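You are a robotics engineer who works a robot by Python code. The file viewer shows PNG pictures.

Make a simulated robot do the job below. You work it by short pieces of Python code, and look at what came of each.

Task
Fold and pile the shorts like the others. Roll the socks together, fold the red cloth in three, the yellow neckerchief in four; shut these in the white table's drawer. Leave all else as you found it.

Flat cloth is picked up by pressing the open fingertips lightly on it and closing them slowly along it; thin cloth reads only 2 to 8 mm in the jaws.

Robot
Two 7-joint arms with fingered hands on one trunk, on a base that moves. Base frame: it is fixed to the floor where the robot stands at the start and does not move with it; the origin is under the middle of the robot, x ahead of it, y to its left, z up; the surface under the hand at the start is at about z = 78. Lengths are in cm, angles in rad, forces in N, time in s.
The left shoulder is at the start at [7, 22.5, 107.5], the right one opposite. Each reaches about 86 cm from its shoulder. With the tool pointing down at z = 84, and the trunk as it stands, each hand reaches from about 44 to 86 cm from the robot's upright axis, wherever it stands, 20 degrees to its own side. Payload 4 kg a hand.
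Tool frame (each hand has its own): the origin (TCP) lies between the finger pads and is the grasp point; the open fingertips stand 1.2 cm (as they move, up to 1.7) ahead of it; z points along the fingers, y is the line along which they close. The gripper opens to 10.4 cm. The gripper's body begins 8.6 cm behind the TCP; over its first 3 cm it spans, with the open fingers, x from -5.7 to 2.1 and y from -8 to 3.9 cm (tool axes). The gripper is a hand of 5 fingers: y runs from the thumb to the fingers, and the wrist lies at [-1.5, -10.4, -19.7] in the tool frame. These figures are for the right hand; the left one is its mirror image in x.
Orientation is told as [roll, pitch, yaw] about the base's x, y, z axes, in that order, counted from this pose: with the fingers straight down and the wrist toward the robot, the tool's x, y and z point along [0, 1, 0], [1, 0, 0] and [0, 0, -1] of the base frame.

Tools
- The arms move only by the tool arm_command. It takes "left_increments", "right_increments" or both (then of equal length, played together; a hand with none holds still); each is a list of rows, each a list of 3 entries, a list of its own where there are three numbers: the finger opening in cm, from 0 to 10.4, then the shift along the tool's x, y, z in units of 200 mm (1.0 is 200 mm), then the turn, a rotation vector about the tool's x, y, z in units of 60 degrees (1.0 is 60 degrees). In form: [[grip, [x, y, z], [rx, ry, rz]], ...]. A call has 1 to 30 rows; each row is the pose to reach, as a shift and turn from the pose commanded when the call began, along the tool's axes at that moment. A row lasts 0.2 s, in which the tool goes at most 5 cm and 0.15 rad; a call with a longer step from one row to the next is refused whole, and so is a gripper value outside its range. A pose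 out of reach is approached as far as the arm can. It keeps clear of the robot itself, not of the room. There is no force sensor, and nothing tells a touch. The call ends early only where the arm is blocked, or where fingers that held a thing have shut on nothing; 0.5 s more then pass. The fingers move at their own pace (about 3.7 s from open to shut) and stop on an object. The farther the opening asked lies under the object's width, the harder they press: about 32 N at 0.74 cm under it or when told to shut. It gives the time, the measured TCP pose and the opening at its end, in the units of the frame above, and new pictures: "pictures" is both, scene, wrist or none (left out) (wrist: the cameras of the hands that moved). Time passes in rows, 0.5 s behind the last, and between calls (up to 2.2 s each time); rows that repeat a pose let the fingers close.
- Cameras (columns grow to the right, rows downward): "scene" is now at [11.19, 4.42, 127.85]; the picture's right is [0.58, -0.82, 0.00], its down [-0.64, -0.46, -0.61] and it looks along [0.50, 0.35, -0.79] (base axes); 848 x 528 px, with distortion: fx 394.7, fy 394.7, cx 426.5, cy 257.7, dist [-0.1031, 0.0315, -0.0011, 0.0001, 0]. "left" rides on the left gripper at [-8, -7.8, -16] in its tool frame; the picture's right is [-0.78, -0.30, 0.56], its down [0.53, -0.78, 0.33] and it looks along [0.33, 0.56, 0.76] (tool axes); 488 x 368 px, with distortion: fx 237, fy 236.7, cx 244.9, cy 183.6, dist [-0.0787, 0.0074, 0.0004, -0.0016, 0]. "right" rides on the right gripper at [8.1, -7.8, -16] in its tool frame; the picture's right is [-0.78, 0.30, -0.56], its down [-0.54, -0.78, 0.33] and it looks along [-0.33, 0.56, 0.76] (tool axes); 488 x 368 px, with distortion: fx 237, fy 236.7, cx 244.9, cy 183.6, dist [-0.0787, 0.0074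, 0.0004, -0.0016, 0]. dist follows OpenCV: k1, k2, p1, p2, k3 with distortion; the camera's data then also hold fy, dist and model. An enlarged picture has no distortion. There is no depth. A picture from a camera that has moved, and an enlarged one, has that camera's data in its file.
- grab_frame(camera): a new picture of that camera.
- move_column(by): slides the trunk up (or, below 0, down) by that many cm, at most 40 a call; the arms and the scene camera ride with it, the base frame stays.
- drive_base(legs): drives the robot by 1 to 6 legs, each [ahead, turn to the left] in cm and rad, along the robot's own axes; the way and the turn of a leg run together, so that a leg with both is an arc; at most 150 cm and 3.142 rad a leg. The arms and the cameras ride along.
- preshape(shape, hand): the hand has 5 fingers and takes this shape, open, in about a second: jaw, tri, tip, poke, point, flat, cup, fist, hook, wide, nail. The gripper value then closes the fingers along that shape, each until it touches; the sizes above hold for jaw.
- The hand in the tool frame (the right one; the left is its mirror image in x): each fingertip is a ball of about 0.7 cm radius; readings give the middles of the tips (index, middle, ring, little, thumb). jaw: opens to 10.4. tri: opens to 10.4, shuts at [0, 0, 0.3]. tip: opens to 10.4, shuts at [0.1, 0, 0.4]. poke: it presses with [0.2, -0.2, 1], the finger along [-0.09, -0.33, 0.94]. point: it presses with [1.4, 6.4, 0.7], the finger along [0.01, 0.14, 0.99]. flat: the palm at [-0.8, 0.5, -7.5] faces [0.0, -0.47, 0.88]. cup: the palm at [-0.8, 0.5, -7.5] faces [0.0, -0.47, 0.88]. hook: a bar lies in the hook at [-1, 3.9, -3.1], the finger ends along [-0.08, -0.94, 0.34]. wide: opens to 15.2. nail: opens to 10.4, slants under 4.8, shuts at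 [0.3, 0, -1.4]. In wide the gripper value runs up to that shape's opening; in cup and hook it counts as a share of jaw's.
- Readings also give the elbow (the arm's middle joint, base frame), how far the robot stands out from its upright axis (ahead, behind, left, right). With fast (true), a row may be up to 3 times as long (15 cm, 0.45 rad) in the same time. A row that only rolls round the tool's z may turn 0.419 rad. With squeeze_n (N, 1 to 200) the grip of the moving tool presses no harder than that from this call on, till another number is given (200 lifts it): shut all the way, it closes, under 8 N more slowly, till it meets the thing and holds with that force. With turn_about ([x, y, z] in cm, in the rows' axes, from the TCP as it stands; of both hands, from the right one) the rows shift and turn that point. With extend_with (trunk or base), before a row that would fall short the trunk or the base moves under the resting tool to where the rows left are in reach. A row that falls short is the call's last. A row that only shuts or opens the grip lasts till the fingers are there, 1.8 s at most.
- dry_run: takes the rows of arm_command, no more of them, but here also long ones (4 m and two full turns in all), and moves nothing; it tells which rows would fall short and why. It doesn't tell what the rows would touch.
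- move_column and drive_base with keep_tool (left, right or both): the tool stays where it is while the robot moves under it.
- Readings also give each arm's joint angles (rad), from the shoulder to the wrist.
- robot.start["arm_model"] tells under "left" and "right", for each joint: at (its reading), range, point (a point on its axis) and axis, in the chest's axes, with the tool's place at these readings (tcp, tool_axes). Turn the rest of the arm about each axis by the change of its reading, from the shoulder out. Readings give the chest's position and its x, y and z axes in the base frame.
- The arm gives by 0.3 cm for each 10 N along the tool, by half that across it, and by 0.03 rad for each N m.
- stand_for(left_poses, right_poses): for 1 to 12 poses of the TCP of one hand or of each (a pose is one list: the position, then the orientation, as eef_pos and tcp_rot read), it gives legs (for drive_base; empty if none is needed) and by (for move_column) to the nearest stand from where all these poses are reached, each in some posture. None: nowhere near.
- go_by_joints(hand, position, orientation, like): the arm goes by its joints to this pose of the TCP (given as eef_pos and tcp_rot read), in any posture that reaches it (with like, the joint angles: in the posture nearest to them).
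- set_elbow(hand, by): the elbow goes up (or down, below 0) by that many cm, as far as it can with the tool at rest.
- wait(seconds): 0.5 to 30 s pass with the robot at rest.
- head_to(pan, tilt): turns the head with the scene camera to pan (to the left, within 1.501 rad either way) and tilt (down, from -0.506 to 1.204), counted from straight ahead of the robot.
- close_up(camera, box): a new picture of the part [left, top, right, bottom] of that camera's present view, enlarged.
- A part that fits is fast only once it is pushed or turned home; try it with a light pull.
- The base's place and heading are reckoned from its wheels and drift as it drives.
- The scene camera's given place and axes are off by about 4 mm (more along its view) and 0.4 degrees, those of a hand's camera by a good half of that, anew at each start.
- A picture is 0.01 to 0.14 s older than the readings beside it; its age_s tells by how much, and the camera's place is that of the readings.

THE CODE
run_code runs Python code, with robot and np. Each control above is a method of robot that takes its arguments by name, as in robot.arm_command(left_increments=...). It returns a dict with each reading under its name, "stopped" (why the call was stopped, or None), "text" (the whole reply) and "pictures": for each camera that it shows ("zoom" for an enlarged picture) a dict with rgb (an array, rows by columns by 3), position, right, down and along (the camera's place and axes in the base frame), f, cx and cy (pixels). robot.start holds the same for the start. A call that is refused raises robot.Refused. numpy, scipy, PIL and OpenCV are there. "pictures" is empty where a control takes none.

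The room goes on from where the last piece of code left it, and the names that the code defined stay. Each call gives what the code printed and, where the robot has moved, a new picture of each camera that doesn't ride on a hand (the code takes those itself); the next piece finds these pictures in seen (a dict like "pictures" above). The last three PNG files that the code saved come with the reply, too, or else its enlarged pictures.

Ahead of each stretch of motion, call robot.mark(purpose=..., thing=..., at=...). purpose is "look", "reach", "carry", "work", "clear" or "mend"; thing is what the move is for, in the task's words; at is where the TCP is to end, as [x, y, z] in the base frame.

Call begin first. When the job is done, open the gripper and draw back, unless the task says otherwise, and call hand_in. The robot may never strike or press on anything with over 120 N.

Request:
begin()

```text
The code runs in /workdir/runs/start0.
time_s: 0.0
left_eef_pos: [31.41, 47.61, 101.93]
left_tcp_rot: [0.0, 0.0, 0.0]
left_finger_gap: 10.37
left_shape: jaw
left_fingertips: [[-0.56, 5.83, 0.3], [1.13, 5.86, 0.37], [2.84, 6.06, 0.0], [4.25, 5.68, -1.97], [0.03, -5.95, 0.17]]
left_joint angles: [-0.799, 1.176, 1.585, 2.18, 1.606, -1.705, 0.216]
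left_elbow: [-0.8, 53.7, 100.0]
right_eef_pos: [50.37, 7.4, 101.91]
right_tcp_rot: [0.005, 0.0, 0.0]
right_finger_gap: 10.37
right_shape: jaw
right_fingertips: [[0.67, 5.73, 0.31], [-1.04, 5.9, 0.41], [-2.8, 5.82, 0.0], [-4.3, 5.63, -1.95], [0.04, -5.91, 0.18]]
right_joint angles: [1.834, 0.131, -1.417, 1.684, -1.937, 1.702, -1.639]
right_elbow: [38.8, -24.8, 116.4]
trunk travel left (down, up): [-57.0, 37.0]
robot x, y, heading: [-0.26, 0.13, 0.002]
stands out: [58.0, 27.0, 60.0, 31.0]
chest position: [0.01, 0.03, 107.52]
chest axes: [[1.0, 0.0, -0.0001], [0.0, 1.0, -0.0002], [0.0001, 0.0002, 1.0]]
head pan, tilt: [0.618, 0.911]
at 0 s; pictures: scene
```

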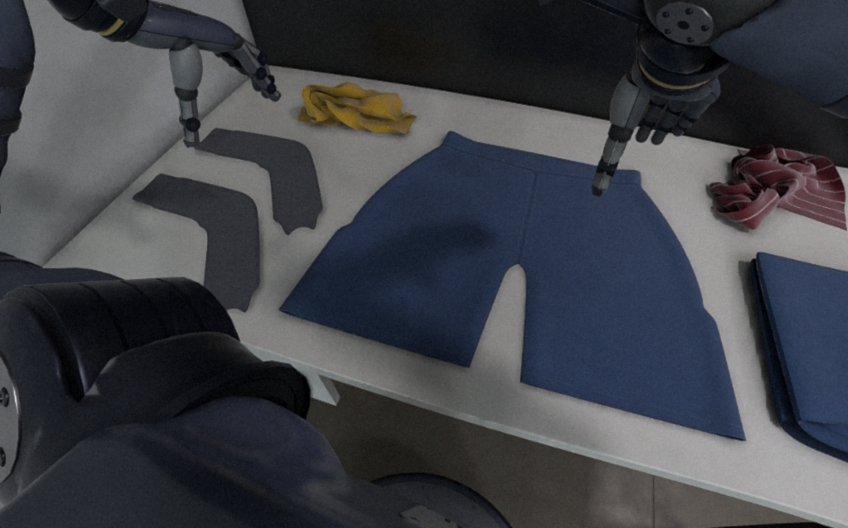

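```python
import json, numpy as np, cv2
from PIL import Image
s=robot.start
print({k:(v if k not in('pictures','text','arm_model') else '...') for k,v in s.items()})
print(s['arm_model'])
p=s['pictures']['scene']
print({k:v for k,v in p.items() if k!='rgb'})
for c in ['left','right']:
    r=robot.grab_frame(camera=c)
    q=r['pictures'][c]
    print({k:v for k,v in q.items() if k!='rgb'})
    Image.fromarray(q['rgb']).resize((976,736)).save(f'{c}.png')
```

```text
{'stopped': None, 'text': '...', 'time_s': 0.0, 'left_eef_pos': [31.41, 47.61, 101.93], 'left_tcp_rot': [0.0, 0.0, 0.0], 'left_finger_gap': 10.37, 'left_shape': 'jaw', 'left_fingertips': [[-0.56, 5.83, 0.3], [1.13, 5.86, 0.37], [2.84, 6.06, 0.0], [4.25, 5.68, -1.97], [0.03, -5.95, 0.17]], 'left_joint angles': [-0.799, 1.176, 1.585, 2.18, 1.606, -1.705, 0.216], 'left_elbow': [-0.8, 53.7, 100.0], 'right_eef_pos': [50.37, 7.4, 101.91], 'right_tcp_rot': [0.005, 0.0, 0.0], 'right_finger_gap': 10.37, 'right_shape': 'jaw', 'right_fingertips': [[0.67, 5.73, 0.31], [-1.04, 5.9, 0.41], [-2.8, 5.82, 0.0], [-4.3, 5.63, -1.95], [0.04, -5.91, 0.18]], 'right_joint angles': [1.834, 0.131, -1.417, 1.684, -1.937, 1.702, -1.639], 'right_elbow': [38.8, -24.8, 116.4], 'trunk travel left (down, up)': [-57.0, 37.0], 'robot x, y, heading': [-0.26, 0.13, 0.002], 'stands out': [58.0, 27.0, 60.0, 31.0], 'chest position': [0.01, 0.03, 107.52], 'chest axes': [[1.0, 0.0, -0.0001], [0.0, 1.0, -0.0002], [0.0001, 0.0002, 1.0]], 'head pan, tilt': [0.618, 0.911], 'pictures': '...', 'arm_model': '...'}
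{'left': {'at': [-0.79919, 1.176, 1.58528, 2.18009, 1.60605, -1.70554, 0.21677], 'range': [[-1.15192, 2.96706], [-0.40143, 2.56563], [-2.56563, 2.56563], [0.03491, 2.51327], [-2.86234, 2.86234], [-2.00713, 2.00713], [-3.00197, 3.00197]], 'point': [[6.99, 15.48, 0.01], [6.99, 22.48, 0.01], [4.26, 31.62, -2.64], [-0.81, 53.71, -7.53], [6.35, 53.55, -0.37], [20.94, 49.06, 14.17], [24.25, 49.06, 9.78]], 'axis': [[0.0, -1.0, -0.0002], [0.6974, 0.0002, -0.7167], [0.2757, -0.9231, 0.2681], [0.7069, 0.0057, -0.7073], [-0.6919, 0.213, -0.6898], [-0.1716, -0.9766, -0.1295], [-0.602, -0.0001, 0.7985]], 'slides': [False, False, False, False, False, False, False], 'tcp': [31.38, 47.56, -5.55], 'tool_axes': [[-0.0002, 1.0, 0.0], [1.0, 0.0002, 0.0002], [0.0002, 0.0, -1.0]]}, 'right': {'at': [1.83469, 0.13055, -1.41773, 1.68407, -1.93784, 1.70152, -1.63956], 'range': [[-1.15192, 2.96706], [-0.40143, 2.56563], [-2.56563, 2.56563], [0.03491, 2.51327], [-2.86234, 2.86234], [-2.00713, 2.00713], [-3.00197, 3.00197]], 'point': [[6.99, -15.52, 0.0], [6.99, -22.52, 0.0], [16.46, -23.81, 2.56], [38.74, -24.86, 8.9], [40.42, -15.09, 10.95], [39.91, 5.74, 14.12], [43.21, 5.77, 9.73]], 'axis': [[0.0, -1.0, -0.0002], [0.261, 0.0002, -0.9653], [0.9571, -0.1302, 0.2588], [-0.2771, -0.1513, 0.9488], [-0.0244, 0.9883, 0.1505], [-0.7971, 0.0716, -0.5996], [0.6014, 0.0046, -0.7989]], 'slides': [False, False, False, False, False, False, False], 'tcp': [50.34, 7.35, -5.6], 'tool_axes': [[-0.0004, 1.0, 0.0055], [1.0, 0.0004, -0.0005], [-0.0005, 0.0055, -1.0]]}}
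{'position': array([ 11.19,   4.42, 127.85]), 'right': array([ 5.791e-01, -8.153e-01,  1.000e-04]), 'down': array([-0.644 , -0.4575, -0.6132]), 'along': array([ 0.5   ,  0.355 , -0.7899]), 'f': 394.7, 'cx': 426.5, 'cy': 257.7, 'fy': 394.7, 'dist': array([-1.031e-01,  3.150e-02, -1.100e-03,  1.000e-04,  0.000e+00]), 'model': 'radial', 'age_s': 0.035}
{'position': array([ 23.6 ,  39.64, 117.92]), 'right': array([-0.2965, -0.7768, -0.5555]), 'down': array([-0.777 ,  0.5344, -0.3326]), 'along': array([ 0.5552,  0.333 , -0.7621]), 'f': 237.0, 'cx': 244.9, 'cy': 183.6, 'fy': 236.7, 'dist': array([-0.0787,  0.0074,  0.0004, -0.0016,  0.    ]), 'model': 'radial', 'age_s': 0.039}
{'position': array([ 42.48,  15.35, 117.92]), 'right': array([ 0.2969, -0.7785,  0.5529]), 'down': array([-0.7773, -0.5335, -0.3337]), 'along': array([ 0.5548, -0.3307, -0.7635]), 'f': 237.0, 'cx': 244.9, 'cy': 183.6, 'fy': 236.7, 'dist': array([-0.0787,  0.0074,  0.0004, -0.0016,  0.    ]), 'model': 'radial', 'age_s': 0.021}
at 0 s; pictures: left.png, right.png
```

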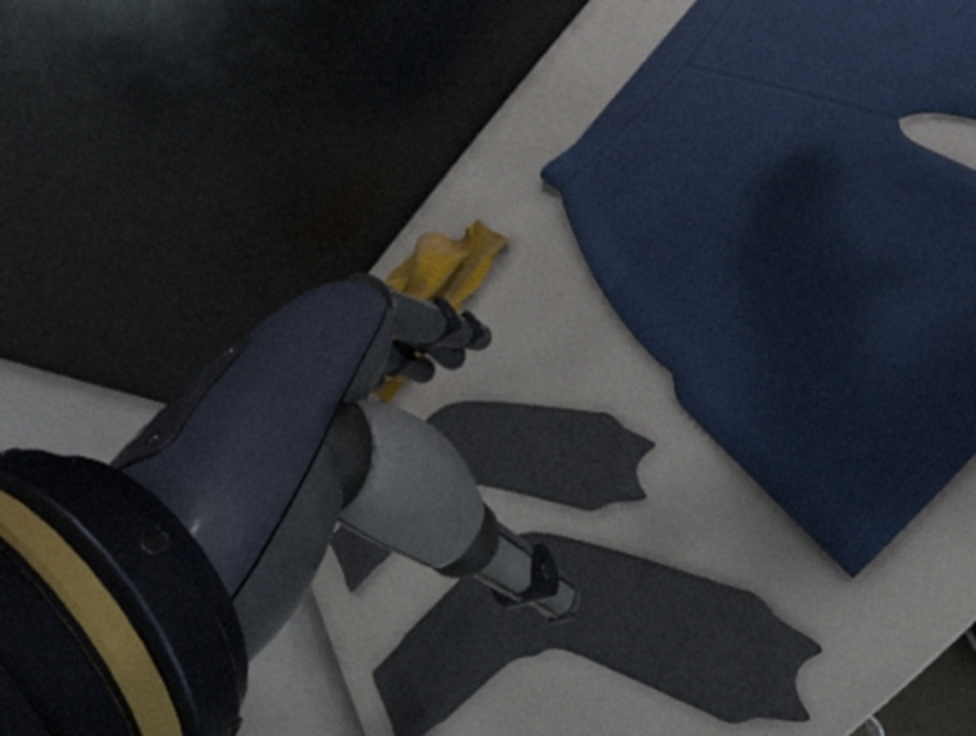

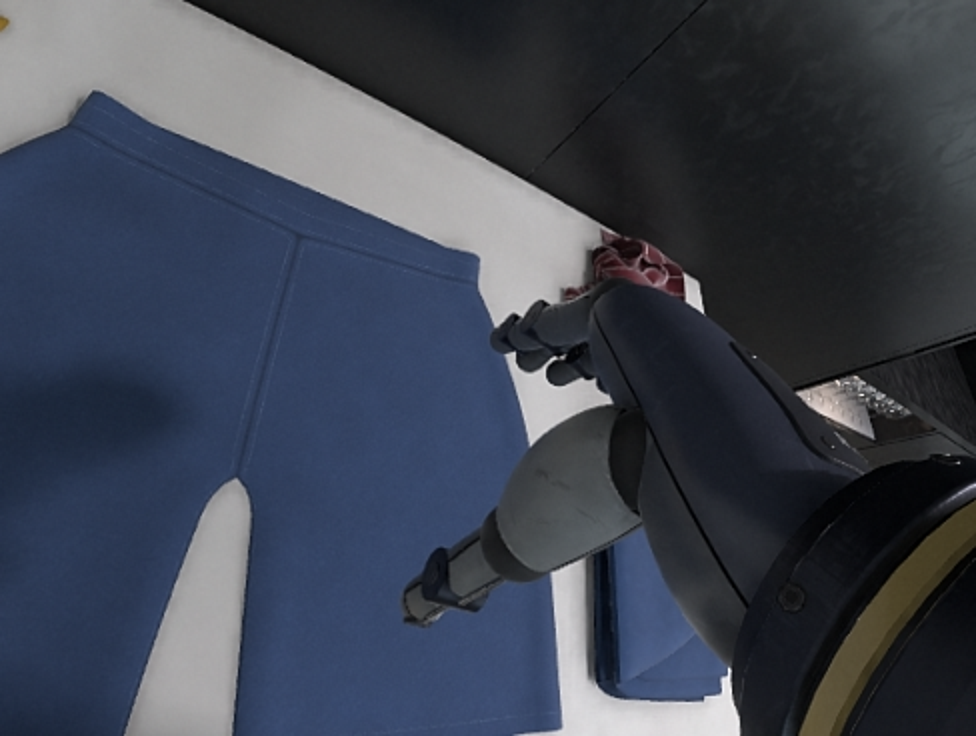

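```python
from scipy.spatial.transform import Rotation as Rot
PICS={}
PICS['s0']=robot.start['pictures']['scene']
def K(p): return np.array([[p['f'],0,p['cx']],[0,p.get('fy',p['f']),p['cy']],[0,0,1]])
def D(p): return np.array(p['dist'],float) if p.get('dist') is not None else np.zeros(5)
def Rc(p):
    M=np.array([p['right'],p['down'],p['along']],float)
    u,s_,vt=np.linalg.svd(M); return u@vt
def ray(p,uv):
    uv=np.array(uv,float).reshape(-1,1,2)
    n=cv2.undistortPointsIter(uv,K(p),D(p),None,None,(cv2.TERM_CRITERIA_COUNT|cv2.TERM_CRITERIA_EPS,50,1e-9)).reshape(-1,2)
    d=np.c_[n,np.ones(len(n))]@Rc(p)
    return d/np.linalg.norm(d,axis=1,keepdims=True)
def onz(p,uv,z=78):
    d=ray(p,uv); o=np.array(p['position'],float)
    P=o+d*((z-o[2])/d[:,2])[:,None]
    return P if len(P)>1 else P[0]
def proj(p,P):
    P=np.array(P,float).reshape(-1,3)
    c=(P-np.array(p['position'],float))@Rc(p).T
    z=np.maximum(c[:,2],1e-3)
    x=c[:,0]/z;y=c[:,1]/z; k=D(p); r2=x*x+y*y
    rad=1+k[0]*r2+k[1]*r2*r2+k[4]*r2**3
    xd=x*rad+2*k[2]*x*y+k[3]*(r2+2*x*x); yd=y*rad+k[2]*(r2+2*y*y)+2*k[3]*x*y
    uv=np.c_[xd*p['f']+p['cx'],yd*p.get('fy',p['f'])+p['cy']]
    uv[(c[:,2]<=1e-3)|(r2>3.2)]=-1e4
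    return uv
def tri(obs):
    A=np.zeros((3,3));b=np.zeros(3)
    for p,uv in obs:
        d=ray(p,uv)[0];M=np.eye(3)-np.outer(d,d);A+=M;b+=M@np.array(p['position'],float)
    X=np.linalg.solve(A,b)
    return X,[round(float(np.linalg.norm(np.cross(ray(p,uv)[0],X-p['position']))),2) for p,uv in obs]
def gam(a,g=0.7): return (255*(a/255.)**g).astype(np.uint8)
def save(p,name,scale=1,g=0.75):
    a=gam(p['rgb'],g); im=Image.fromarray(a)
    if scale!=1: im=im.resize((int(a.shape[1]*scale),int(a.shape[0]*scale)),Image.LANCZOS)
    im.save(name)
def ortho(p,xr,yr,z=78,res=8,name=None,g=0.7,grid=10):
    # top view: up = +x, left = +y
    xs=np.arange(xr[1],xr[0],-1/res); ys=np.arange(yr[1],yr[0],-1/res)
    X,Y=np.meshgrid(xs,ys,indexing='ij')
    uv=proj(p,np.c_[X.ravel(),Y.ravel(),np.full(X.size,z)]).astype(np.float32)
    im=cv2.remap(p['rgb'],uv[:,0].reshape(X.shape),uv[:,1].reshape(X.shape),cv2.INTER_CUBIC)
    im=np.ascontiguousarray(gam(im,g))
    if grid:
        ov=im.copy()
        for x in range(int(np.ceil(xr[0]/grid)*grid),int(xr[1])+1,grid):
            r=int(round((xr[1]-x)*res)); cv2.line(ov,(0,r),(im.shape[1],r),(0,255,0),1)
        for y in range(int(np.ceil(yr[0]/grid)*grid),int(yr[1])+1,grid):
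            c=int(round((yr[1]-y)*res)); cv2.line(ov,(c,0),(c,im.shape[0]),(0,255,0),1)
        im=cv2.addWeighted(ov,0.3,im,0.7,0)
        for x in range(int(np.ceil(xr[0]/grid)*grid),int(xr[1])+1,grid):
            cv2.putText(im,str(x),(2,int(round((xr[1]-x)*res))-2),0,0.42,(255,255,0),1)
        for y in range(int(np.ceil(yr[0]/grid)*grid),int(yr[1])+1,grid):
            cv2.putText(im,str(y),(int(round((yr[1]-y)*res))+2,12),0,0.42,(255,255,0),1)
    if name: Image.fromarray(im).save(name)
    return im
PICS['l0']=robot.grab_frame(camera='left')['pictures']['left']
PICS['r0']=robot.grab_frame(camera='right')['pictures']['right']
robot.mark(purpose='look',thing='pile of shorts and red cloth',at=[50.4,7.4,101.9])
r=robot.head_to(pan=-0.2,tilt=0.9)
PICS['s1']=r['pictures']['scene']
ortho(PICS['s0'],(0,100),(-50,100),name='o0.png',res=7)
ortho(PICS['s1'],(0,100),(-80,70),name='o1.png',res=7)
```

```text
at 2 s; pictures: scene, o0.png, o1.png
```

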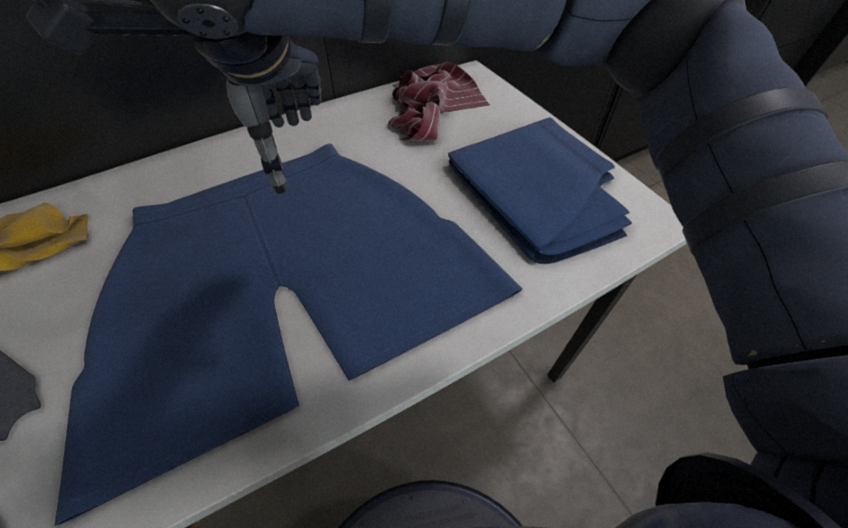

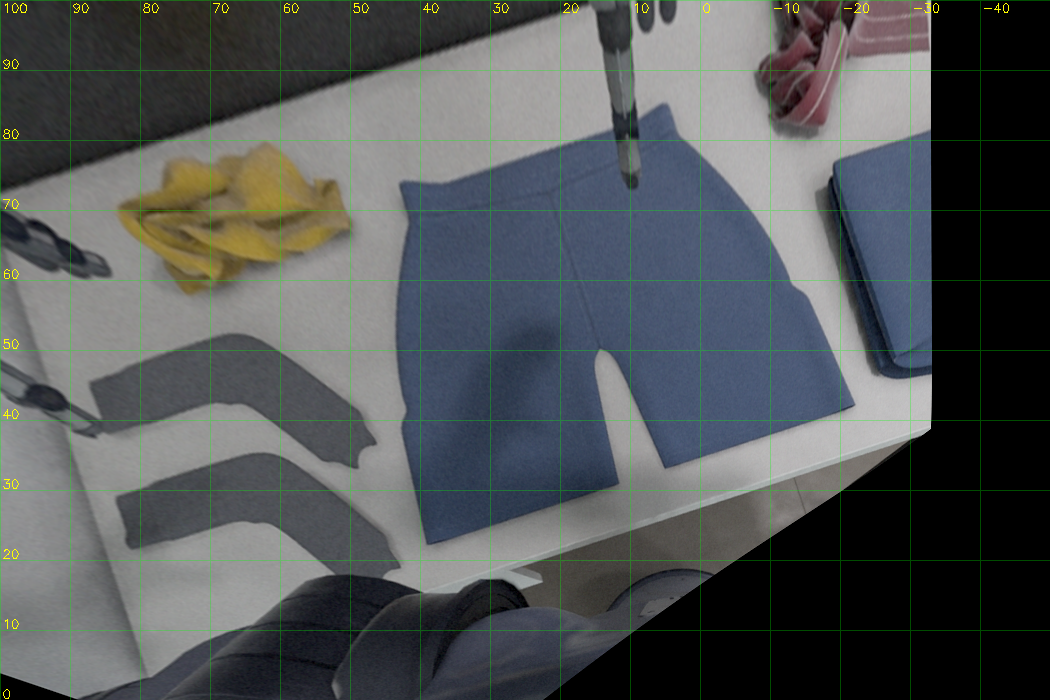

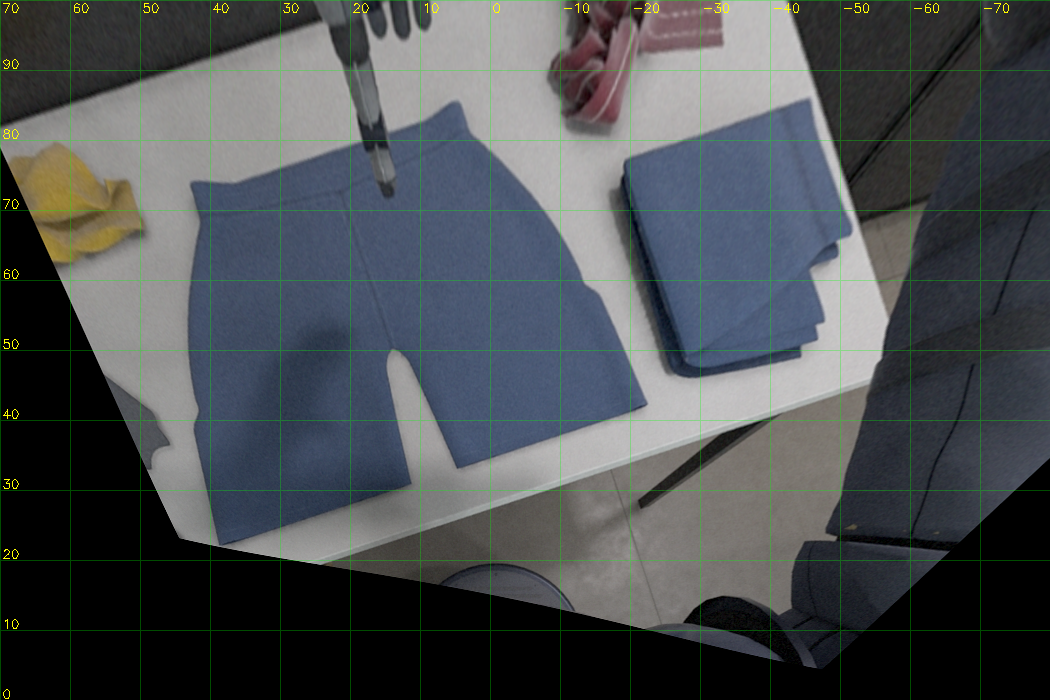

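```python
def zoom(cam,box,name,g=0.7):
    r=robot.close_up(camera=cam,box=box); p=r['pictures']['zoom']; save(p,name,1,g); return p
PICS['zp']=zoom('scene',[430,100,660,280],'z1.png')
PICS['zp2']=zoom('scene',[500,170,650,280],'z2.png')
PICS['zr']=zoom('scene',[370,45,510,155],'z3.png')
print({k:v for k,v in PICS['zp'].items() if k!='rgb'},PICS['zp']['rgb'].shape)
```

```text
{'position': array([ 12.48,  -1.48, 127.91]), 'right': array([-1.997e-01, -9.798e-01,  2.000e-04]), 'down': array([-0.769 ,  0.1566, -0.6197]), 'along': array([ 0.6072, -0.124 , -0.7848]), 'f': 1102.9, 'cx': 76.7, 'cy': 461.6, 'age_s': 0.017} (527, 848, 3)
at 2 s; pictures: z1.png, z2.png, z3.png
```

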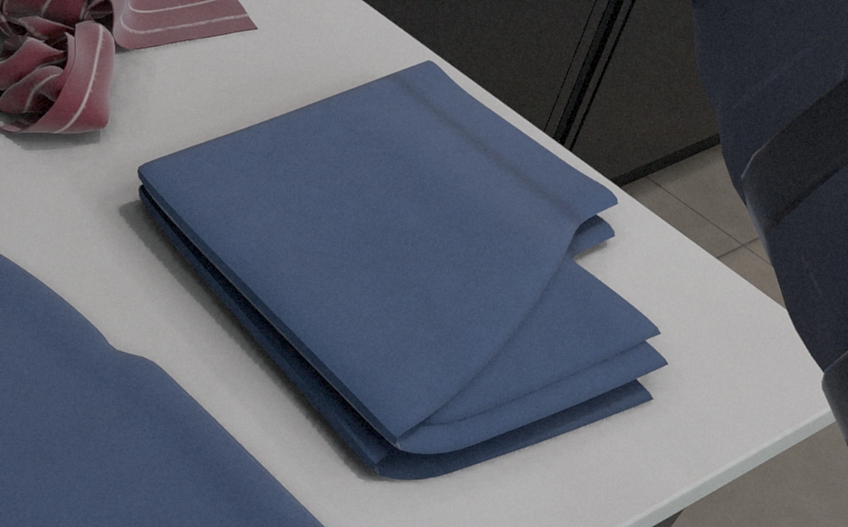

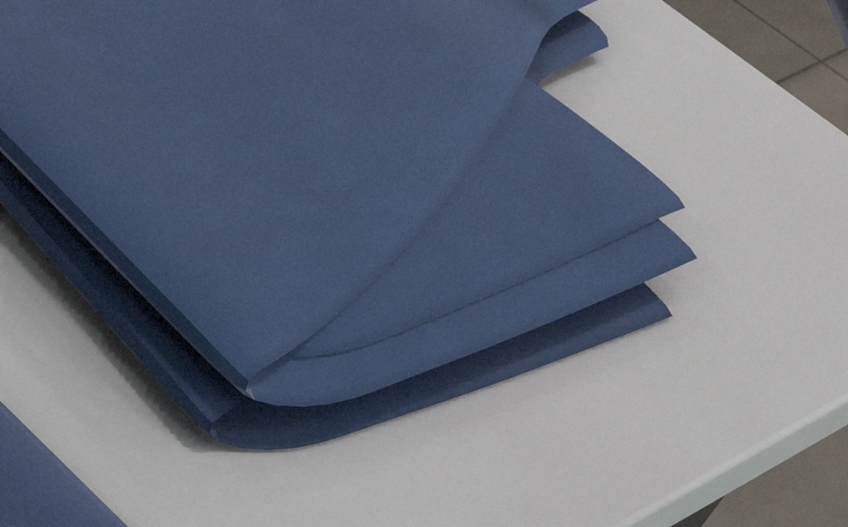

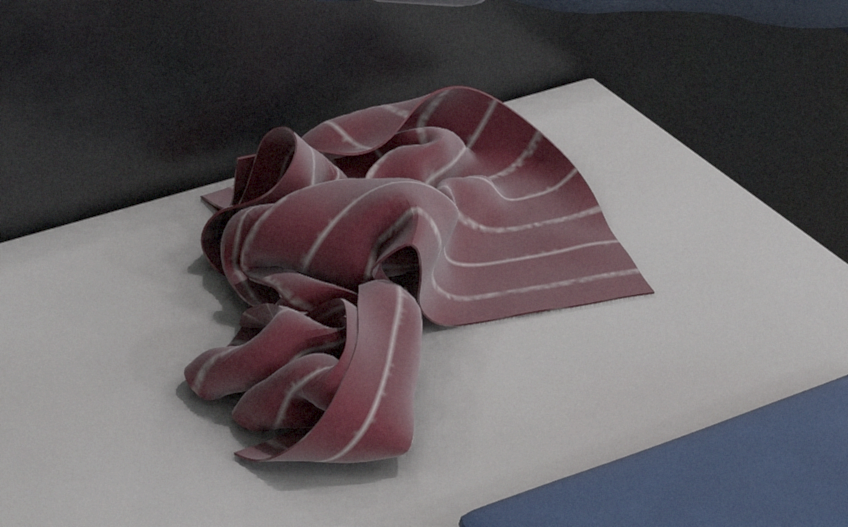

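```python
PICS['zl1']=zoom('left',[380,280,488,368],'z1.png',0.6)
PICS['zl2']=zoom('left',[170,90,290,210],'z2.png',0.6)
PICS['zr1']=zoom('right',[270,250,400,368],'z3.png',0.7)
# table height by triangulation
for a,b,c in [((449,131),(134,208),(96/2,90/2)),((640,171),(332,144),(479/2,254/2)),((517,264),(283,286),(237/2,477/2)),((745,439),(522,290),(563/2,728/2))]:
    print(tri([(PICS['s0'],a),(PICS['s1'],b),(PICS['r0'],c)]))
print(tri([(PICS['s0'],(279,309)),(PICS['s1'],(54,523)),(PICS['l0'],(853/2,576/2))]))
print(tri([(PICS['s0'],(449,131)),(PICS['r0'],(48,45)),(PICS['l0'],(541/2,175/2))]))
print(tri([(PICS['s0'],(517,264)),(PICS['r0'],(237/2,477/2)),(PICS['l0'],(899/2,122/2))]))
```

```text
(array([70.21382259, 40.44965204, 80.86445358]), [0.24, 0.36, 0.13])
(array([85.18668377,  4.48401941, 77.90915959]), [0.28, 0.34, 0.37])
(array([49.89722379, 14.02022573, 78.04803521]), [0.34, 0.56, 0.28])
(array([ 41.76202817, -21.86486864,  78.59016613]), [0.24, 0.26, 0.17])
(array([22.09437291, 38.11476051, 79.08661702]), [0.11, 0.14, 0.07])
(array([70.76723678, 41.16559791, 79.96764758]), [0.33, 0.02, 0.34])
(array([49.5182732 , 14.22753767, 78.47323885]), [0.12, 0.12, 0.23])
at 2 s; pictures: z1.png, z2.png, z3.png
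```

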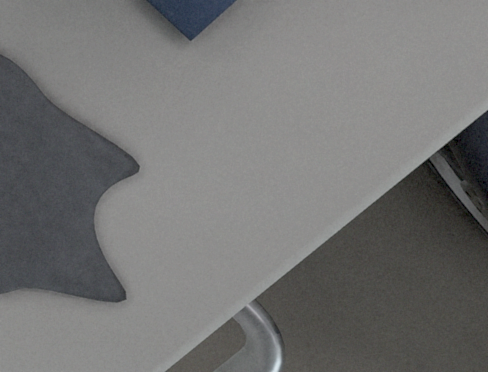

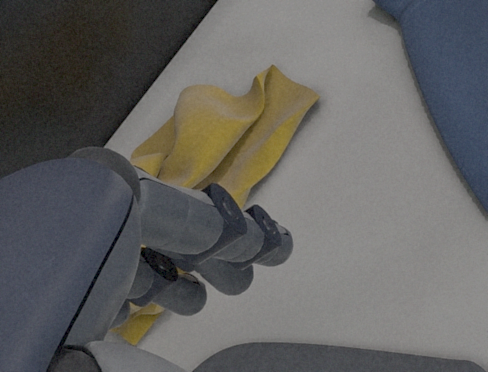

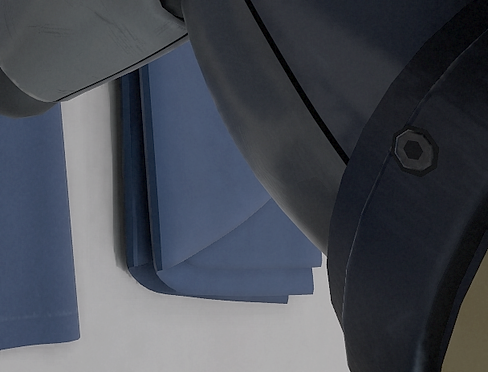

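```python
a=onz(PICS['s1'],[(200,519),(686,243)]); print(a)
b=onz(PICS['s0'],[(250,344),(810,503)]); print(b)
c=onz(PICS['s1'],[(0,203),(477,61)]); print(c)
d=onz(PICS['s0'],[(258,67),(600,119)]); print(d)
for e in(a,b,c,d):
    t=e[0]-e[1]; print(np.arctan2(-t[0],t[1]))
TH=0.315
def setT(th,o=(0,0)):
    global TH,RT,OT
    TH=th; RT=Rot.from_euler('z',th).as_matrix(); OT=np.array([o[0],o[1],0.])
setT(0.315)
def T2B(P): return np.array(P,float)@RT.T+OT
def B2T(P): return (np.array(P,float)-OT)@RT
def camT(p):
    q=dict(p); q['position']=B2T(p['position'])
    for k in('right','down','along'): q[k]=np.array(p[k])@RT
    return q
for e in(a,b,c,d): print(B2T(e).round(1))
i0=ortho(camT(PICS['s0']),(15,110),(-80,85),name='o0.png',res=7)
i1=ortho(camT(PICS['s1']),(15,110),(-80,85),name='o1.png',res=7)
AM=robot.start['arm_model']
def rotm(ax,a):
    x,y,z=ax;c=np.cos(a);s=np.sin(a);C=1-c
    return np.array([[c+x*x*C,x*y*C-z*s,x*z*C+y*s],[y*x*C+z*s,c+y*y*C,y*z*C-x*s],[z*x*C-y*s,z*y*C+x*s,c+z*z*C]])
MOD={h:dict(q0=np.array(AM[h]['at']),lim=np.array(AM[h]['range']),pt=np.array(AM[h]['point']),ax=np.array(AM[h]['axis'])/np.linalg.norm(AM[h]['axis'],axis=1,keepdims=True),tcp=np.array(AM[h]['tcp']),R=np.array(AM[h]['tool_axes']).T) for h in('left','right')}
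def fk(h,q):
    m=MOD[h];R=np.eye(3);t=np.zeros(3);P=[];A=[]
    for i in range(7):
        P.append(R@m['pt'][i]+t);A.append(R@m['ax'][i])
        r=rotm(m['ax'][i],q[i]-m['q0'][i]); t=t+R@(m['pt'][i]-r@m['pt'][i]); R=R@r
    return R@m['tcp']+t,R@m['R'],np.array(P),np.array(A)
for h in MOD:
    print(h,fk(h,np.zeros(7))[0].round(1),fk(h,np.zeros(7))[2].round(1).tolist(),fk(h,np.zeros(7))[3].round(2).tolist())
```

```text
[[ 19.93041575  22.58374813  78.        ]
 [ 45.25606392 -54.08230691  78.        ]]
[[ 16.00633526  38.07476678  78.        ]
 [ 39.10318666 -29.54713509  78.        ]]
[[ 81.47999838  71.09479419  78.        ]
 [116.29883971 -36.92948102  78.        ]]
[[ 69.74101049 102.35661596  78.        ]
 [ 98.57743154  17.68237289  78.        ]]
0.3190515939208541
0.3291350610490372
0.31180985629922553
0.3282378620480996
[[ 25.9  15.3  78. ]
 [ 26.3 -65.4  78. ]]
[[ 27.   31.2  78. ]
 [ 28.  -40.2  78. ]]
[[ 99.5  42.4  78. ]
 [ 99.1 -71.1  78. ]]
[[ 98.   75.7  78. ]
 [ 99.2 -13.7  78. ]]
left [  3.5  21.  -86. ] [[7.0, 15.5, 0.0], [7.0, 22.5, 0.0], [7.0, 22.5, -9.9], [9.0, 22.5, -33.0], [7.0, 22.5, -42.9], [7.0, 22.5, -64.0], [7.0, 22.5, -69.5]] [[0.0, -1.0, -0.0], [1.0, 0.0, 0.0], [-0.0, -0.0, 1.0], [0.0, -1.0, -0.0], [-0.0, -0.0, 1.0], [0.0, -1.0, -0.0], [-0.0, -0.0, 1.0]]
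right [  3.5 -21.  -86. ] [[7.0, -15.5, 0.0], [7.0, -22.5, -0.0], [7.0, -22.5, -9.9], [9.0, -22.5, -33.0], [7.0, -22.5, -42.9], [7.0, -22.5, -64.0], [7.0, -22.5, -69.5]] [[0.0, -1.0, -0.0], [-1.0, 0.0, -0.0], [0.0, 0.0, -1.0], [0.0, -1.0, -0.0], [0.0, 0.0, -1.0], [0.0, -1.0, -0.0], [0.0, 0.0, -1.0]]
at 2 s; pictures: o0.png, o1.png
```

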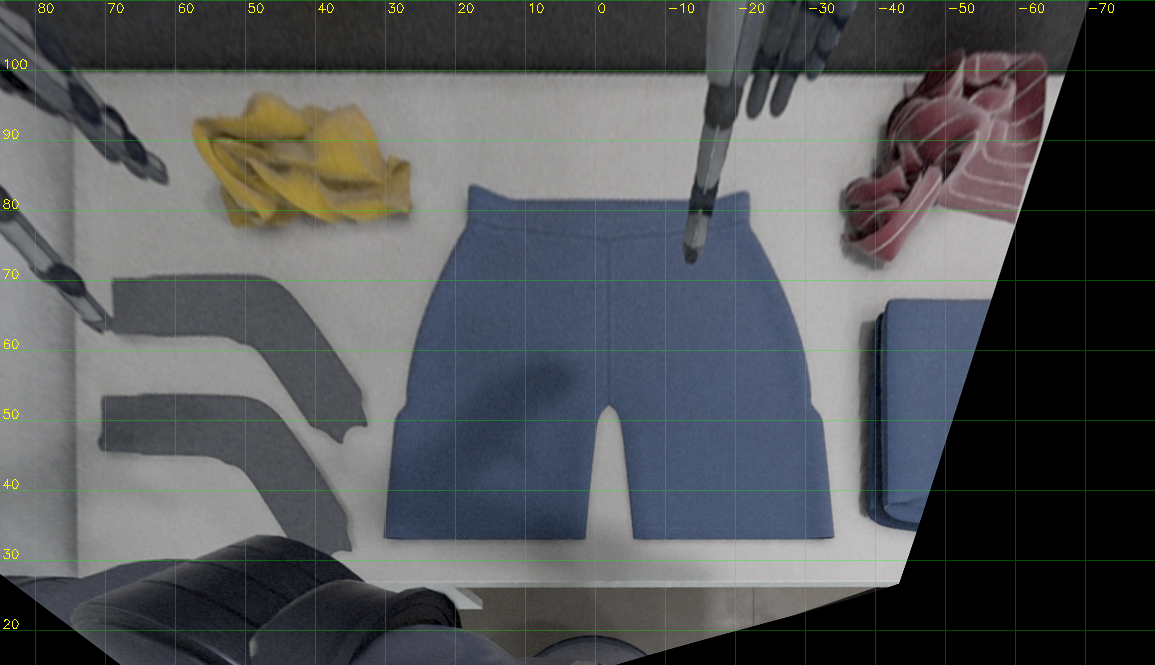

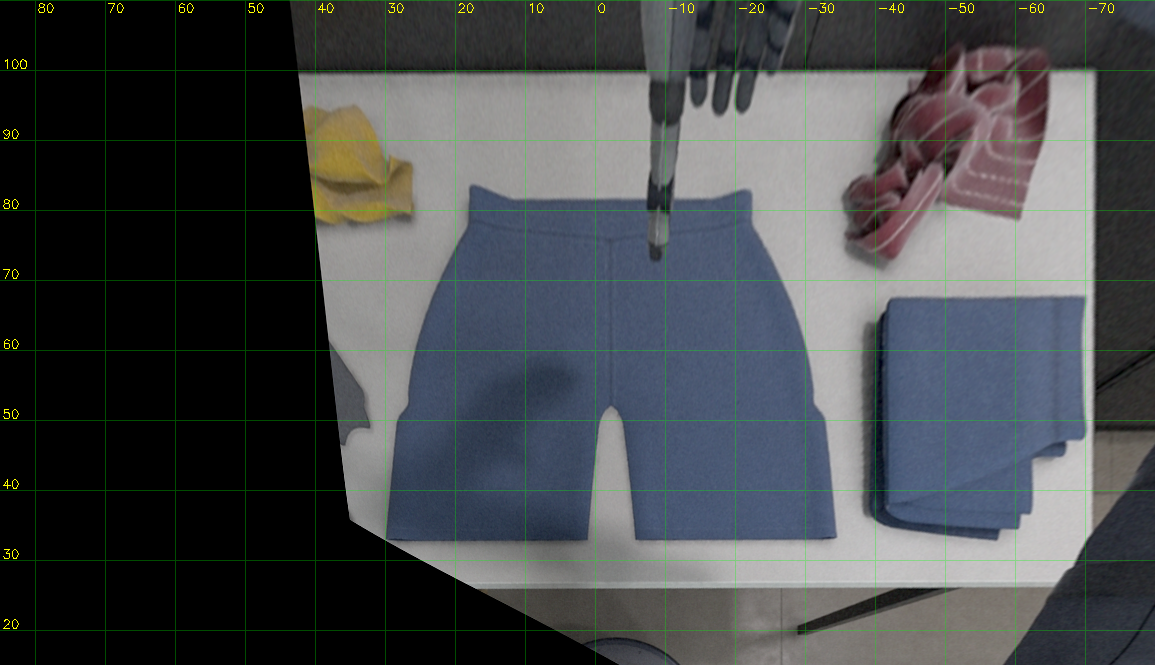

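```python
zp=camT(PICS['zp']); zr1=camT(PICS['zr1']); s0=camT(PICS['s0']); s1=camT(PICS['s1'])
print(tri([(zp,(652,399)),(zr1,(289,303))]))
print(tri([(zp,(667,365)),(zr1,(313,294))]))
print(tri([(zp,(659,333)),(zr1,(322,266))]))
print(tri([(zp,(395,443)),(zr1,(160,268))]))
print(tri([(zp,(375,467)),(zr1,(129,267))]))
print(tri([(zp,(139,168)),(s0,(757,252))]))
for z in (80,81,82,83):
    print(z,onz(zp,[(139,168),(430,61),(618,203),(399,435),(614,236)],z).round(1).tolist())
ortho(zp,(25,75),(-75,-30),z=82,name='o0.png',res=18,grid=5)
R0=np.array([[0,1,0],[1,0,0],[0,0,-1.]]).T
def ik(h,p,R,q,it=60,w=20.):
    m=MOD[h];lo=m['lim'][:,0]+0.03;hi=m['lim'][:,1]-0.03;q=np.clip(np.array(q,float),lo,hi)
    for k in range(it):
        t,Rr,P,A=fk(h,q)
        e=np.r_[p-t,w*Rot.from_matrix(R@Rr.T).as_rotvec()]
        if np.linalg.norm(e)<0.03: break
        J=np.r_[np.cross(A,t-P).T,w*A.T]
        free=np.ones(7,bool)
        for _ in range(3):
            Jf=J*free
            dq=Jf.T@np.linalg.solve(Jf@Jf.T+4*np.eye(6),e)
            bad=((q<=lo+1e-6)&(dq<0))|((q>=hi-1e-6)&(dq>0))
            if not bad.any(): break
            free&=~bad
        dq*=min(1,0.4/(np.abs(dq).max()+1e-9))
        q=np.clip(q+dq,lo,hi)
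    return q,np.linalg.norm(e)
import time
t0=time.time()
for zc in (107.5,117.5,127.5):
    print('chest',zc)
    for X in range(90,15,-7):
        row=''
        for Y in range(70,-50,-8):
            best=9
            for qi in ([0.5,0.8,1.0,1.5,1.5,-1.2,0.2],MOD['left']['q0'],[1.3,0.5,1.2,1.2,1.5,-1.5,-0.8]):
                q,e=ik('left',np.array([X,Y,79-zc]),R0,qi,40); best=min(best,e)
                if best<0.2:break
            row+=' #' if best<0.2 else ' .'
        print(X,row)
print(list(range(70,-50,-8)),time.time()-t0)
```

```text
(array([ 32.71862445, -57.32153753,  77.79092601]), [0.16, 0.16])
(array([ 33.53092488, -58.57282089,  79.31719736]), [0.2, 0.2])
(array([ 35.46056027, -59.76029378,  79.75445032]), [0.2, 0.2])
(array([ 36.5342949 , -39.93468189,  79.99851521]), [0.18, 0.18])
(array([ 36.44577492, -38.75458092,  78.42165331]), [0.35, 0.35])
(array([ 70.15333091, -44.14708395,  75.26918932]), [0.06, 0.06])
80 [[65.0, -40.7, 80.0], [65.2, -67.4, 80.0], [45.6, -67.0, 80.0], [37.0, -40.7, 80.0], [43.3, -64.2, 80.0]]
81 [[63.8, -40.0, 81.0], [64.1, -66.1, 81.0], [44.9, -65.7, 81.0], [36.5, -40.0, 81.0], [42.6, -62.9, 81.0]]
82 [[62.7, -39.2, 82.0], [63.0, -64.8, 82.0], [44.2, -64.4, 82.0], [35.9, -39.2, 82.0], [42.0, -61.7, 82.0]]
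83 [[61.6, -38.5, 83.0], [61.9, -63.5, 83.0], [43.5, -63.1, 83.0], [35.4, -38.5, 83.0], [41.3, -60.5, 83.0]]
chest 107.5
90  . . . . . . . . . . . . . . .
83  . . . . . . . . . . . . . . .
76  . . . # # # # # # # . . . . .
69  . . # # # # # # # # # . . . .
62  . # # # # # # # # # # # . . .
55  # # # # # # # # # # # # . . .
48  # # # # # # # # # # # # . . .
41  # # # # # # # # # # # # . . .
34  # # # # # . . . . # # . . . .
27  # # # # . . . . . # # . . . .
20  # # # # . . . . . # # . . . .
chest 117.5
90  . . . . . . . . . . . . . . .
83  . . . . . . . . . . . . . . .
76  . . . . # # # # # . . . . . .
69  . . # # # # # # # # # . . . .
62  . # # # # # # # # # # # . . .
55  . # # # # # # # # # # # . . .
48  # # # # # # # # # # # # . . .
41  # # # # # # # # # # # # . . .
34  # # # # # # # # # # # # . . .
27  # # # # # . . . # # # # . . .
20  # # # # # . . . . # # # . . .
chest 127.5
90  . . . . . . . . . . . . . . .
83  . . . . . . . . . . . . . . .
76  . . . . . . . . . . . . . . .
69  . . . # # # # # # # . . . . .
62  . . # # # # # # # # # . . . .
55  . # # # # # # # # # # # . . .
48  . # # # # # # # # # # # . . .
41  # # # # # # # # # # # # . . .
34  # # # # # # # # # # # # . . .
27  # # # # # # # # # # # # . . .
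20  # # # # # # # # # # # # . . .
[70, 62, 54, 46, 38, 30, 22, 14, 6, -2, -10, -18, -26, -34, -42] 5.478746175765991
at 2 s; pictures: o0.png
```

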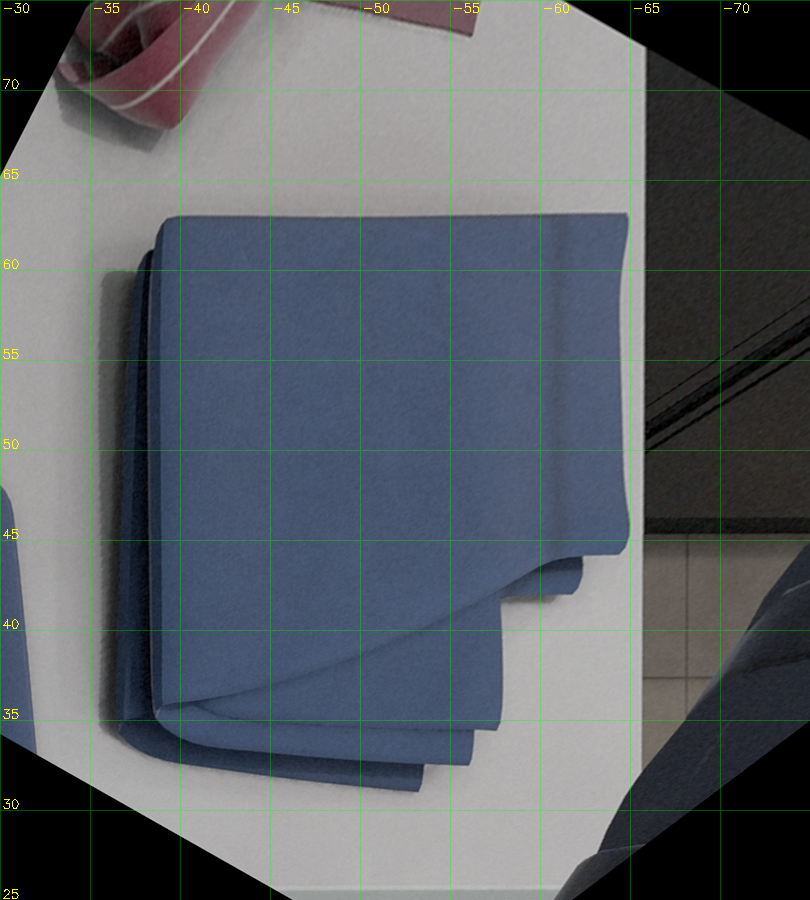

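```python
def Rz(a): return rotm((0,0,1),a)
def Rx(a): return rotm((1,0,0),a)
def Ry(a): return rotm((0,1,0),a)
dg=np.pi/180
def ori(yaw=0,rx=0,ry=0): return Ry(ry*dg)@Rx(rx*dg)@Rz(yaw*dg)@R0   # table frame, degrees
def toChest(st,p,R):
    x,y,h,zc=st; M=Rz(h*dg)
    return M.T@(np.array(p,float)-[x,y,zc]),M.T@R
SEED={'left':[[0.5,0.8,1.0,1.5,1.5,-1.2,0.2],MOD['left']['q0'],[1.3,0.5,1.2,1.2,1.5,-1.5,-0.8],[1.0,0.3,0.3,1.2,0.3,-1.2,0]],}
SEED['right']=[[q[0],q[1],-q[2],q[3],-q[4],q[5],-q[6]] for q in SEED['left']]+[MOD['right']['q0']]
def caps(h,q):
    t,R,P,A=fk(h,q); sx=1 if h=='right' else -1
    L=lambda v:t+R@np.array([v[0]*sx,v[1],v[2]])
    return [(P[1],P[3],6),(P[3],P[5],5),(P[5],L([-1.5,-3,-10]),4.5),(L([-1.5,-2,-9]),L([-1.5,0,-2]),4),(P[6],L([8.1,-7.8,-16]),3)]
def segd(a,b,c,d):
    s=np.linspace(0,1,9)[:,None];p=a+(b-a)*s;v=d-c;tt=np.clip((p-c)@v/(v@v),0,1)
    return np.linalg.norm(p-(c+tt[:,None]*v),axis=1).min()
def armgap(ql,qr): return min(segd(a,b,c,d)-r1-r2 for a,b,r1 in caps('left',ql) for c,d,r2 in caps('right',qr))
def bodygap(h,q): return min(segd(a,b,np.array([0,0,-45.]),np.array([2,0,25.]))-r-12 for a,b,r in caps(h,q)[1:])
def marg(h,q): m=MOD[h]['lim']; return np.minimum(q-m[:,0],m[:,1]-q).min()
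rng=np.random.default_rng(0)
def sols(h,st,p,R,n=10):
    pc,Rc_=toChest(st,p,R);out=[]
    for i in range(len(SEED[h])+n):
        q0=SEED[h][i] if i<len(SEED[h]) else rng.uniform(MOD[h]['lim'][:,0],MOD[h]['lim'][:,1])*0.7
        q,e=ik(h,pc,Rc_,q0,50)
        if e<0.2: out.append(q)
    return out
def best(h,st,p,R,n=10):
    S=sols(h,st,p,R,n)
    if not S: return None
    q=max(S,key=lambda q:min(marg(h,q),0.3)+min(bodygap(h,q),3)*0.1)
    return q.round(2).tolist(),round(marg(h,q),2),round(bodygap(h,q),1)
for st in [(4.5,-1.5,-18,112),(4.5,-1.5,-18,117),(6,-2,-18,120),(6,-2,-10,117)]:
    print(st)
    print(' W0',best('left',st,[78.5,-19,79],ori(-35)))
    print(' W1',best('left',st,[78.5,16,80],ori(-35,-40)))
    print(' H0',best('right',st,[36.5,-30.5,79],ori(45)))
    print(' Hm',best('right',st,[38,-2,103],ori(45)))
    print(' H1',best('right',st,[36.5,27,80],ori(60,-15)))
```

```text
(4.5, -1.5, -18, 112)
 W0 ([1.07, -0.04, -0.51, 0.66, 0.39, -1.02, 0.05], np.float64(0.36), np.float64(24.1))
 W1 ([0.62, 0.49, 0.31, 0.91, 1.31, -1.29, -0.74], np.float64(0.72), np.float64(28.7))
 H0 ([0.11, 0.66, -0.21, 2.21, 1.06, -1.46, -0.45], np.float64(0.3), np.float64(19.8))
 Hm ([1.7, 0.25, -1.29, 2.19, -1.78, 1.33, -2.24], np.float64(0.32), np.float64(5.8))
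 H1 None
(4.5, -1.5, -18, 117)
 W0 ([1.05, -0.1, -0.42, 0.49, 0.33, -0.87, -0.03], np.float64(0.31), np.float64(23.0))
 W1 ([0.65, 0.46, 0.35, 0.72, 1.3, -1.25, -0.91], np.float64(0.69), np.float64(28.5))
 H0 ([0.06, 0.73, -0.33, 2.13, 1.04, -1.26, -0.49], np.float64(0.39), np.float64(19.9))
 Hm ([1.63, 0.26, -1.41, 2.24, -1.93, 1.27, -2.2], np.float64(0.28), np.float64(6.0))
 H1 None
(6, -2, -18, 120)
 W0 ([0.96, -0.1, -0.36, 0.57, 0.26, -0.86, -0.03], np.float64(0.31), np.float64(21.8))
 W1 ([0.61, 0.44, 0.4, 0.7, 1.29, -1.25, -0.99], np.float64(0.66), np.float64(27.7))
 H0 ([0.01, 0.79, -0.4, 2.11, 1.02, -1.12, -0.5], np.float64(0.4), np.float64(18.8))
 Hm ([1.07, 0.09, -1.11, 2.29, -2.24, 1.74, -2.42], np.float64(0.23), np.float64(4.6))
 H1 None
(6, -2, -10, 117)
 W0 None
 W1 ([0.76, 0.35, 0.23, 0.63, 1.27, -1.23, -0.95], np.float64(0.6), np.float64(27.9))
 H0 ([0.41, 1.36, -1.03, 2.26, 1.04, -0.61, -0.06], np.float64(0.26), np.float64(18.8))
 Hm ([1.12, 0.16, -0.99, 2.37, 0.99, -1.86, 0.84], np.float64(0.14), np.float64(4.4))
 H1 None
at 2 s; pictures: none, as the robot has not moved
```

```python
from scipy.interpolate import PchipInterpolator
ST=dict(robot.start); CMD={}; GRIP={'left':10.4,'right':10.4}; TIPS=[]
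def measB(h): return np.array(ST[h+'_eef_pos'],float),Rot.from_euler('xyz',ST[h+'_tcp_rot']).as_matrix()@R0
def meas(h): p,R=measB(h); return B2T(p),RT.T@R
def sync(*hs):
    for h in hs or('left','right'): CMD[h]=measB(h)
def cmd(h): p,R=CMD[h]; return B2T(p),RT.T@R
sync()
def upd(r):
    for k,v in r.items():
        if k not in('pictures','text'): ST[k]=v
    for h in('left','right'):
        if h+'_fingertips' in r: TIPS.append((h,ST[h+'_shape'],ST[h+'_finger_gap'],ST[h+'_fingertips']))
    if r.get('stopped'): print('STOPPED:',r['stopped'])
    return r
def stand():
    c=B2T(ST['chest position']); a=np.array(ST['chest axes'][0])
    return (round(c[0],2),round(c[1],2),round((np.arctan2(a[1],a[0])-TH)/dg,2),round(c[2],2))
def eul(R):
    # ry, rx, yaw such that R=Ry Rx Rz R0
    a=Rot.from_matrix(R@R0.T).as_euler('YXZ',degrees=True); return np.round([a[2],a[1],a[0]],1)
def rep(*hs):
    for h in hs or('left','right'):
        p,R=meas(h);pc,Rc_=cmd(h)
        print(h,'at',p.round(2),'yaw,rx,ry',eul(R),'err',(p-pc).round(2),round(Rot.from_matrix(R@Rc_.T).magnitude(),3),'gap',ST[h+'_finger_gap'],'q',np.round(ST[h+'_joint angles'],2).tolist())
    print('stand',stand(),'t',ST['time_s'])
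def mark(purpose,thing,at): robot.mark(purpose=purpose,thing=thing,at=[round(float(v),1) for v in T2B(at)])
def path(W,v=4.0,w=0.13,ease=True,gr=0.56,minrows=1,start=None):
    """W: {hand:[(pos,R,grip),...]} table frame; None = keep. -> {hand:[(pos,R,grip)]} per row"""
    n=len(next(iter(W.values()))); F={}
    for h,L in W.items():
        assert len(L)==n
        f=[start[h] if start else (*cmd(h),GRIP[h])]
        for e in L:
            e=tuple(e)+(None,)*(3-len(e)) if e is not None else (None,None,None)
            f.append((np.array(e[0],float) if e[0] is not None else f[-1][0],e[1] if e[1] is not None else f[-1][1],e[2] if e[2] is not None else f[-1][2]))
        F[h]=f
    c=[max(max(np.linalg.norm(f[i+1][0]-f[i][0])/v,Rot.from_matrix(f[i+1][1]@f[i][1].T).magnitude()/w,abs(f[i+1][2]-f[i][2])/gr,1e-3) for f in F.values()) for i in range(n)]
    s=np.r_[0,np.cumsum(c)];S=s[-1];I={}
    for h,f in F.items():
        Q=np.array([Rot.from_matrix(e[1]).as_quat() for e in f])
        for i in range(1,len(Q)):
            if Q[i]@Q[i-1]<0:Q[i]*=-1
        I[h]=(PchipInterpolator(s,np.array([e[0] for e in f])),PchipInterpolator(s,Q),np.array([e[2] for e in f]))
    N=max(minrows,int(np.ceil(S+(2 if ease and S>2 else 0))))
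    while True:
        vel=np.minimum(1,np.minimum(np.arange(N)+1,N-np.arange(N))/3.) if ease else np.ones(N)
        ss=np.cumsum(vel)/vel.sum()*S;out={};ok=True
        for h,(Ip,Iq,G) in I.items():
            out[h]=[(Ip(x),Rot.from_quat(Iq(x)).as_matrix(),float(np.interp(x,s,G))) for x in ss]
            L=[F[h][0]]+out[h]
            for a,b in zip(L,L[1:]):
                if np.linalg.norm(a[0]-b[0])>4.9 or Rot.from_matrix(a[1]@b[1].T).magnitude()>0.147: ok=False
        if ok:return out
        N+=1
def cat(*Ps): return {h:sum((P[h] for P in Ps),[]) for h in Ps[0]}
def last(P): return {h:L[-1] for h,L in P.items()}
def torows(h,L):
    p0,Rq=cmd(h)
    return [[round(float(np.clip(g,0,15.2)),2),(Rq.T@(p-p0)/20).tolist(),(Rot.from_matrix(Rq.T@R).as_rotvec()/(np.pi/3)).tolist()] for p,R,g in L]
def dry(P,full=False):
    N=len(next(iter(P.values()))); idx=np.unique(np.linspace(0,N-1,min(N,30)).round().astype(int))
    r=robot.dry_run(**{h+'_increments':torows(h,[L[i] for i in idx]) for h,L in P.items()})
    print('dry(%d rows):'%N,r['text'][:900]); return r
def play(P,**kw):
    N=len(next(iter(P.values()))); nch=int(np.ceil(N/30)); b=np.linspace(0,N,nch+1).round().astype(int)
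    for i,j in zip(b,b[1:]):
        r=robot.arm_command(**{h+'_increments':torows(h,L[i:j]) for h,L in P.items()},**kw); upd(r)
        bad=bool(r.get('stopped'))
        for h,L in P.items():
            CMD[h]=(T2B(L[j-1][0]),RT@L[j-1][1]); GRIP[h]=L[j-1][2]
            if np.linalg.norm(CMD[h][0]-measB(h)[0])>2.5: bad=True
        if bad:
            print(r['text'][:700]); sync(*P.keys()); raise RuntimeError('move ended early')
    return r
def go(W,check=True,kw={},**k):
    P=path(W,**k); return play(P,**kw)
def shot(cam='scene'): return camT(robot.grab_frame(camera=cam)['pictures'][cam])
def zoomT(cam,P,half,name=None,g=0.7):
    p=shot(cam);uv=proj(p,P)[0];H,Wd=p['rgb'].shape[:2];hx=half;hy=half*H/Wd
    l=int(np.clip(uv[0]-hx,0,Wd-2*hx));t=int(np.clip(uv[1]-hy,0,H-2*hy))
    z=camT(robot.close_up(camera=cam,box=[l,t,int(l+2*hx),int(t+2*hy)])['pictures']['zoom'])
    if name: save(z,name,1 if cam=='scene' else 1.6,g)
    return z
def look_at(P):
    x,y,h,zc=stand(); d=np.array(P,float)-[x,y,zc+20.5]
    pan=np.arctan2(d[1],d[0])-h*dg; tilt=np.arctan2(-d[2],np.hypot(d[0],d[1])-12)
    return upd(robot.head_to(pan=float(np.clip(pan,-1.5,1.5)),tilt=float(np.clip(tilt,-0.5,1.2))))
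mark('reach','shorts',[78.5,-19,85])
upd(robot.move_column(by=9)); r=upd(robot.drive_base(legs=[[6,0]])); print(r['text'])
sync(); look_at([52,-4,78]); sync(); rep()
p=shot(); ortho(p,(15,110),(-80,85),name='o0.png',res=7)
```

```text
time_s: 4.8
left_eef_pos: [37.26, 47.64, 110.99]
left_tcp_rot: [0.0, -0.002, 0.002]
left_finger_gap: 10.37
left_shape: jaw
left_fingertips: [[-0.56, 5.83, 0.3], [1.13, 5.86, 0.37], [2.84, 6.06, 0.0], [4.25, 5.68, -1.97], [0.03, -5.95, 0.17]]
left_joint angles: [-0.794, 1.175, 1.58, 2.18, 1.604, -1.707, 0.216]
left_elbow: [5.2, 53.7, 109.0]
right_eef_pos: [56.23, 7.48, 111.01]
right_tcp_rot: [0.005, 0.0, 0.002]
right_finger_gap: 10.37
right_shape: jaw
right_fingertips: [[0.67, 5.73, 0.31], [-1.04, 5.9, 0.41], [-2.8, 5.82, 0.0], [-4.3, 5.63, -1.95], [0.04, -5.91, 0.18]]
right_joint angles: [1.834, 0.129, -1.419, 1.682, -1.939, 1.702, -1.639]
right_elbow: [44.8, -24.8, 125.5]
trunk travel left (down, up): [-66.1, 27.9]
robot x, y, heading: [6.26, 0.2, -0.005]
stands out: [58.0, 27.0, 60.0, 31.0]
chest position: [5.87, 0.03, 116.57]
chest axes: [[1.0, 0.0008, 0.0017], [-0.0008, 1.0, -0.0001], [-0.0017, 0.0001, 1.0]]
head pan, tilt: [-0.201, 0.902]
left at [ 50.37  33.7  110.92] yaw,rx,ry [-17.9   0.    0. ] err [0. 0. 0.] 0.0 gap 10.37 q [-0.79, 1.18, 1.58, 2.18, 1.6, -1.7, 0.22]
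right at [ 55.97 -10.35 110.91] yaw,rx,ry [-17.9   0.3   0. ] err [0. 0. 0.] 0.0 gap 10.37 q [1.83, 0.13, -1.42, 1.68, -1.94, 1.7, -1.64]
stand (np.float64(5.78), np.float64(-1.84), np.float64(-18.0), np.float64(116.57)) t 6.1
at 6 s; pictures: scene, o0.png
```

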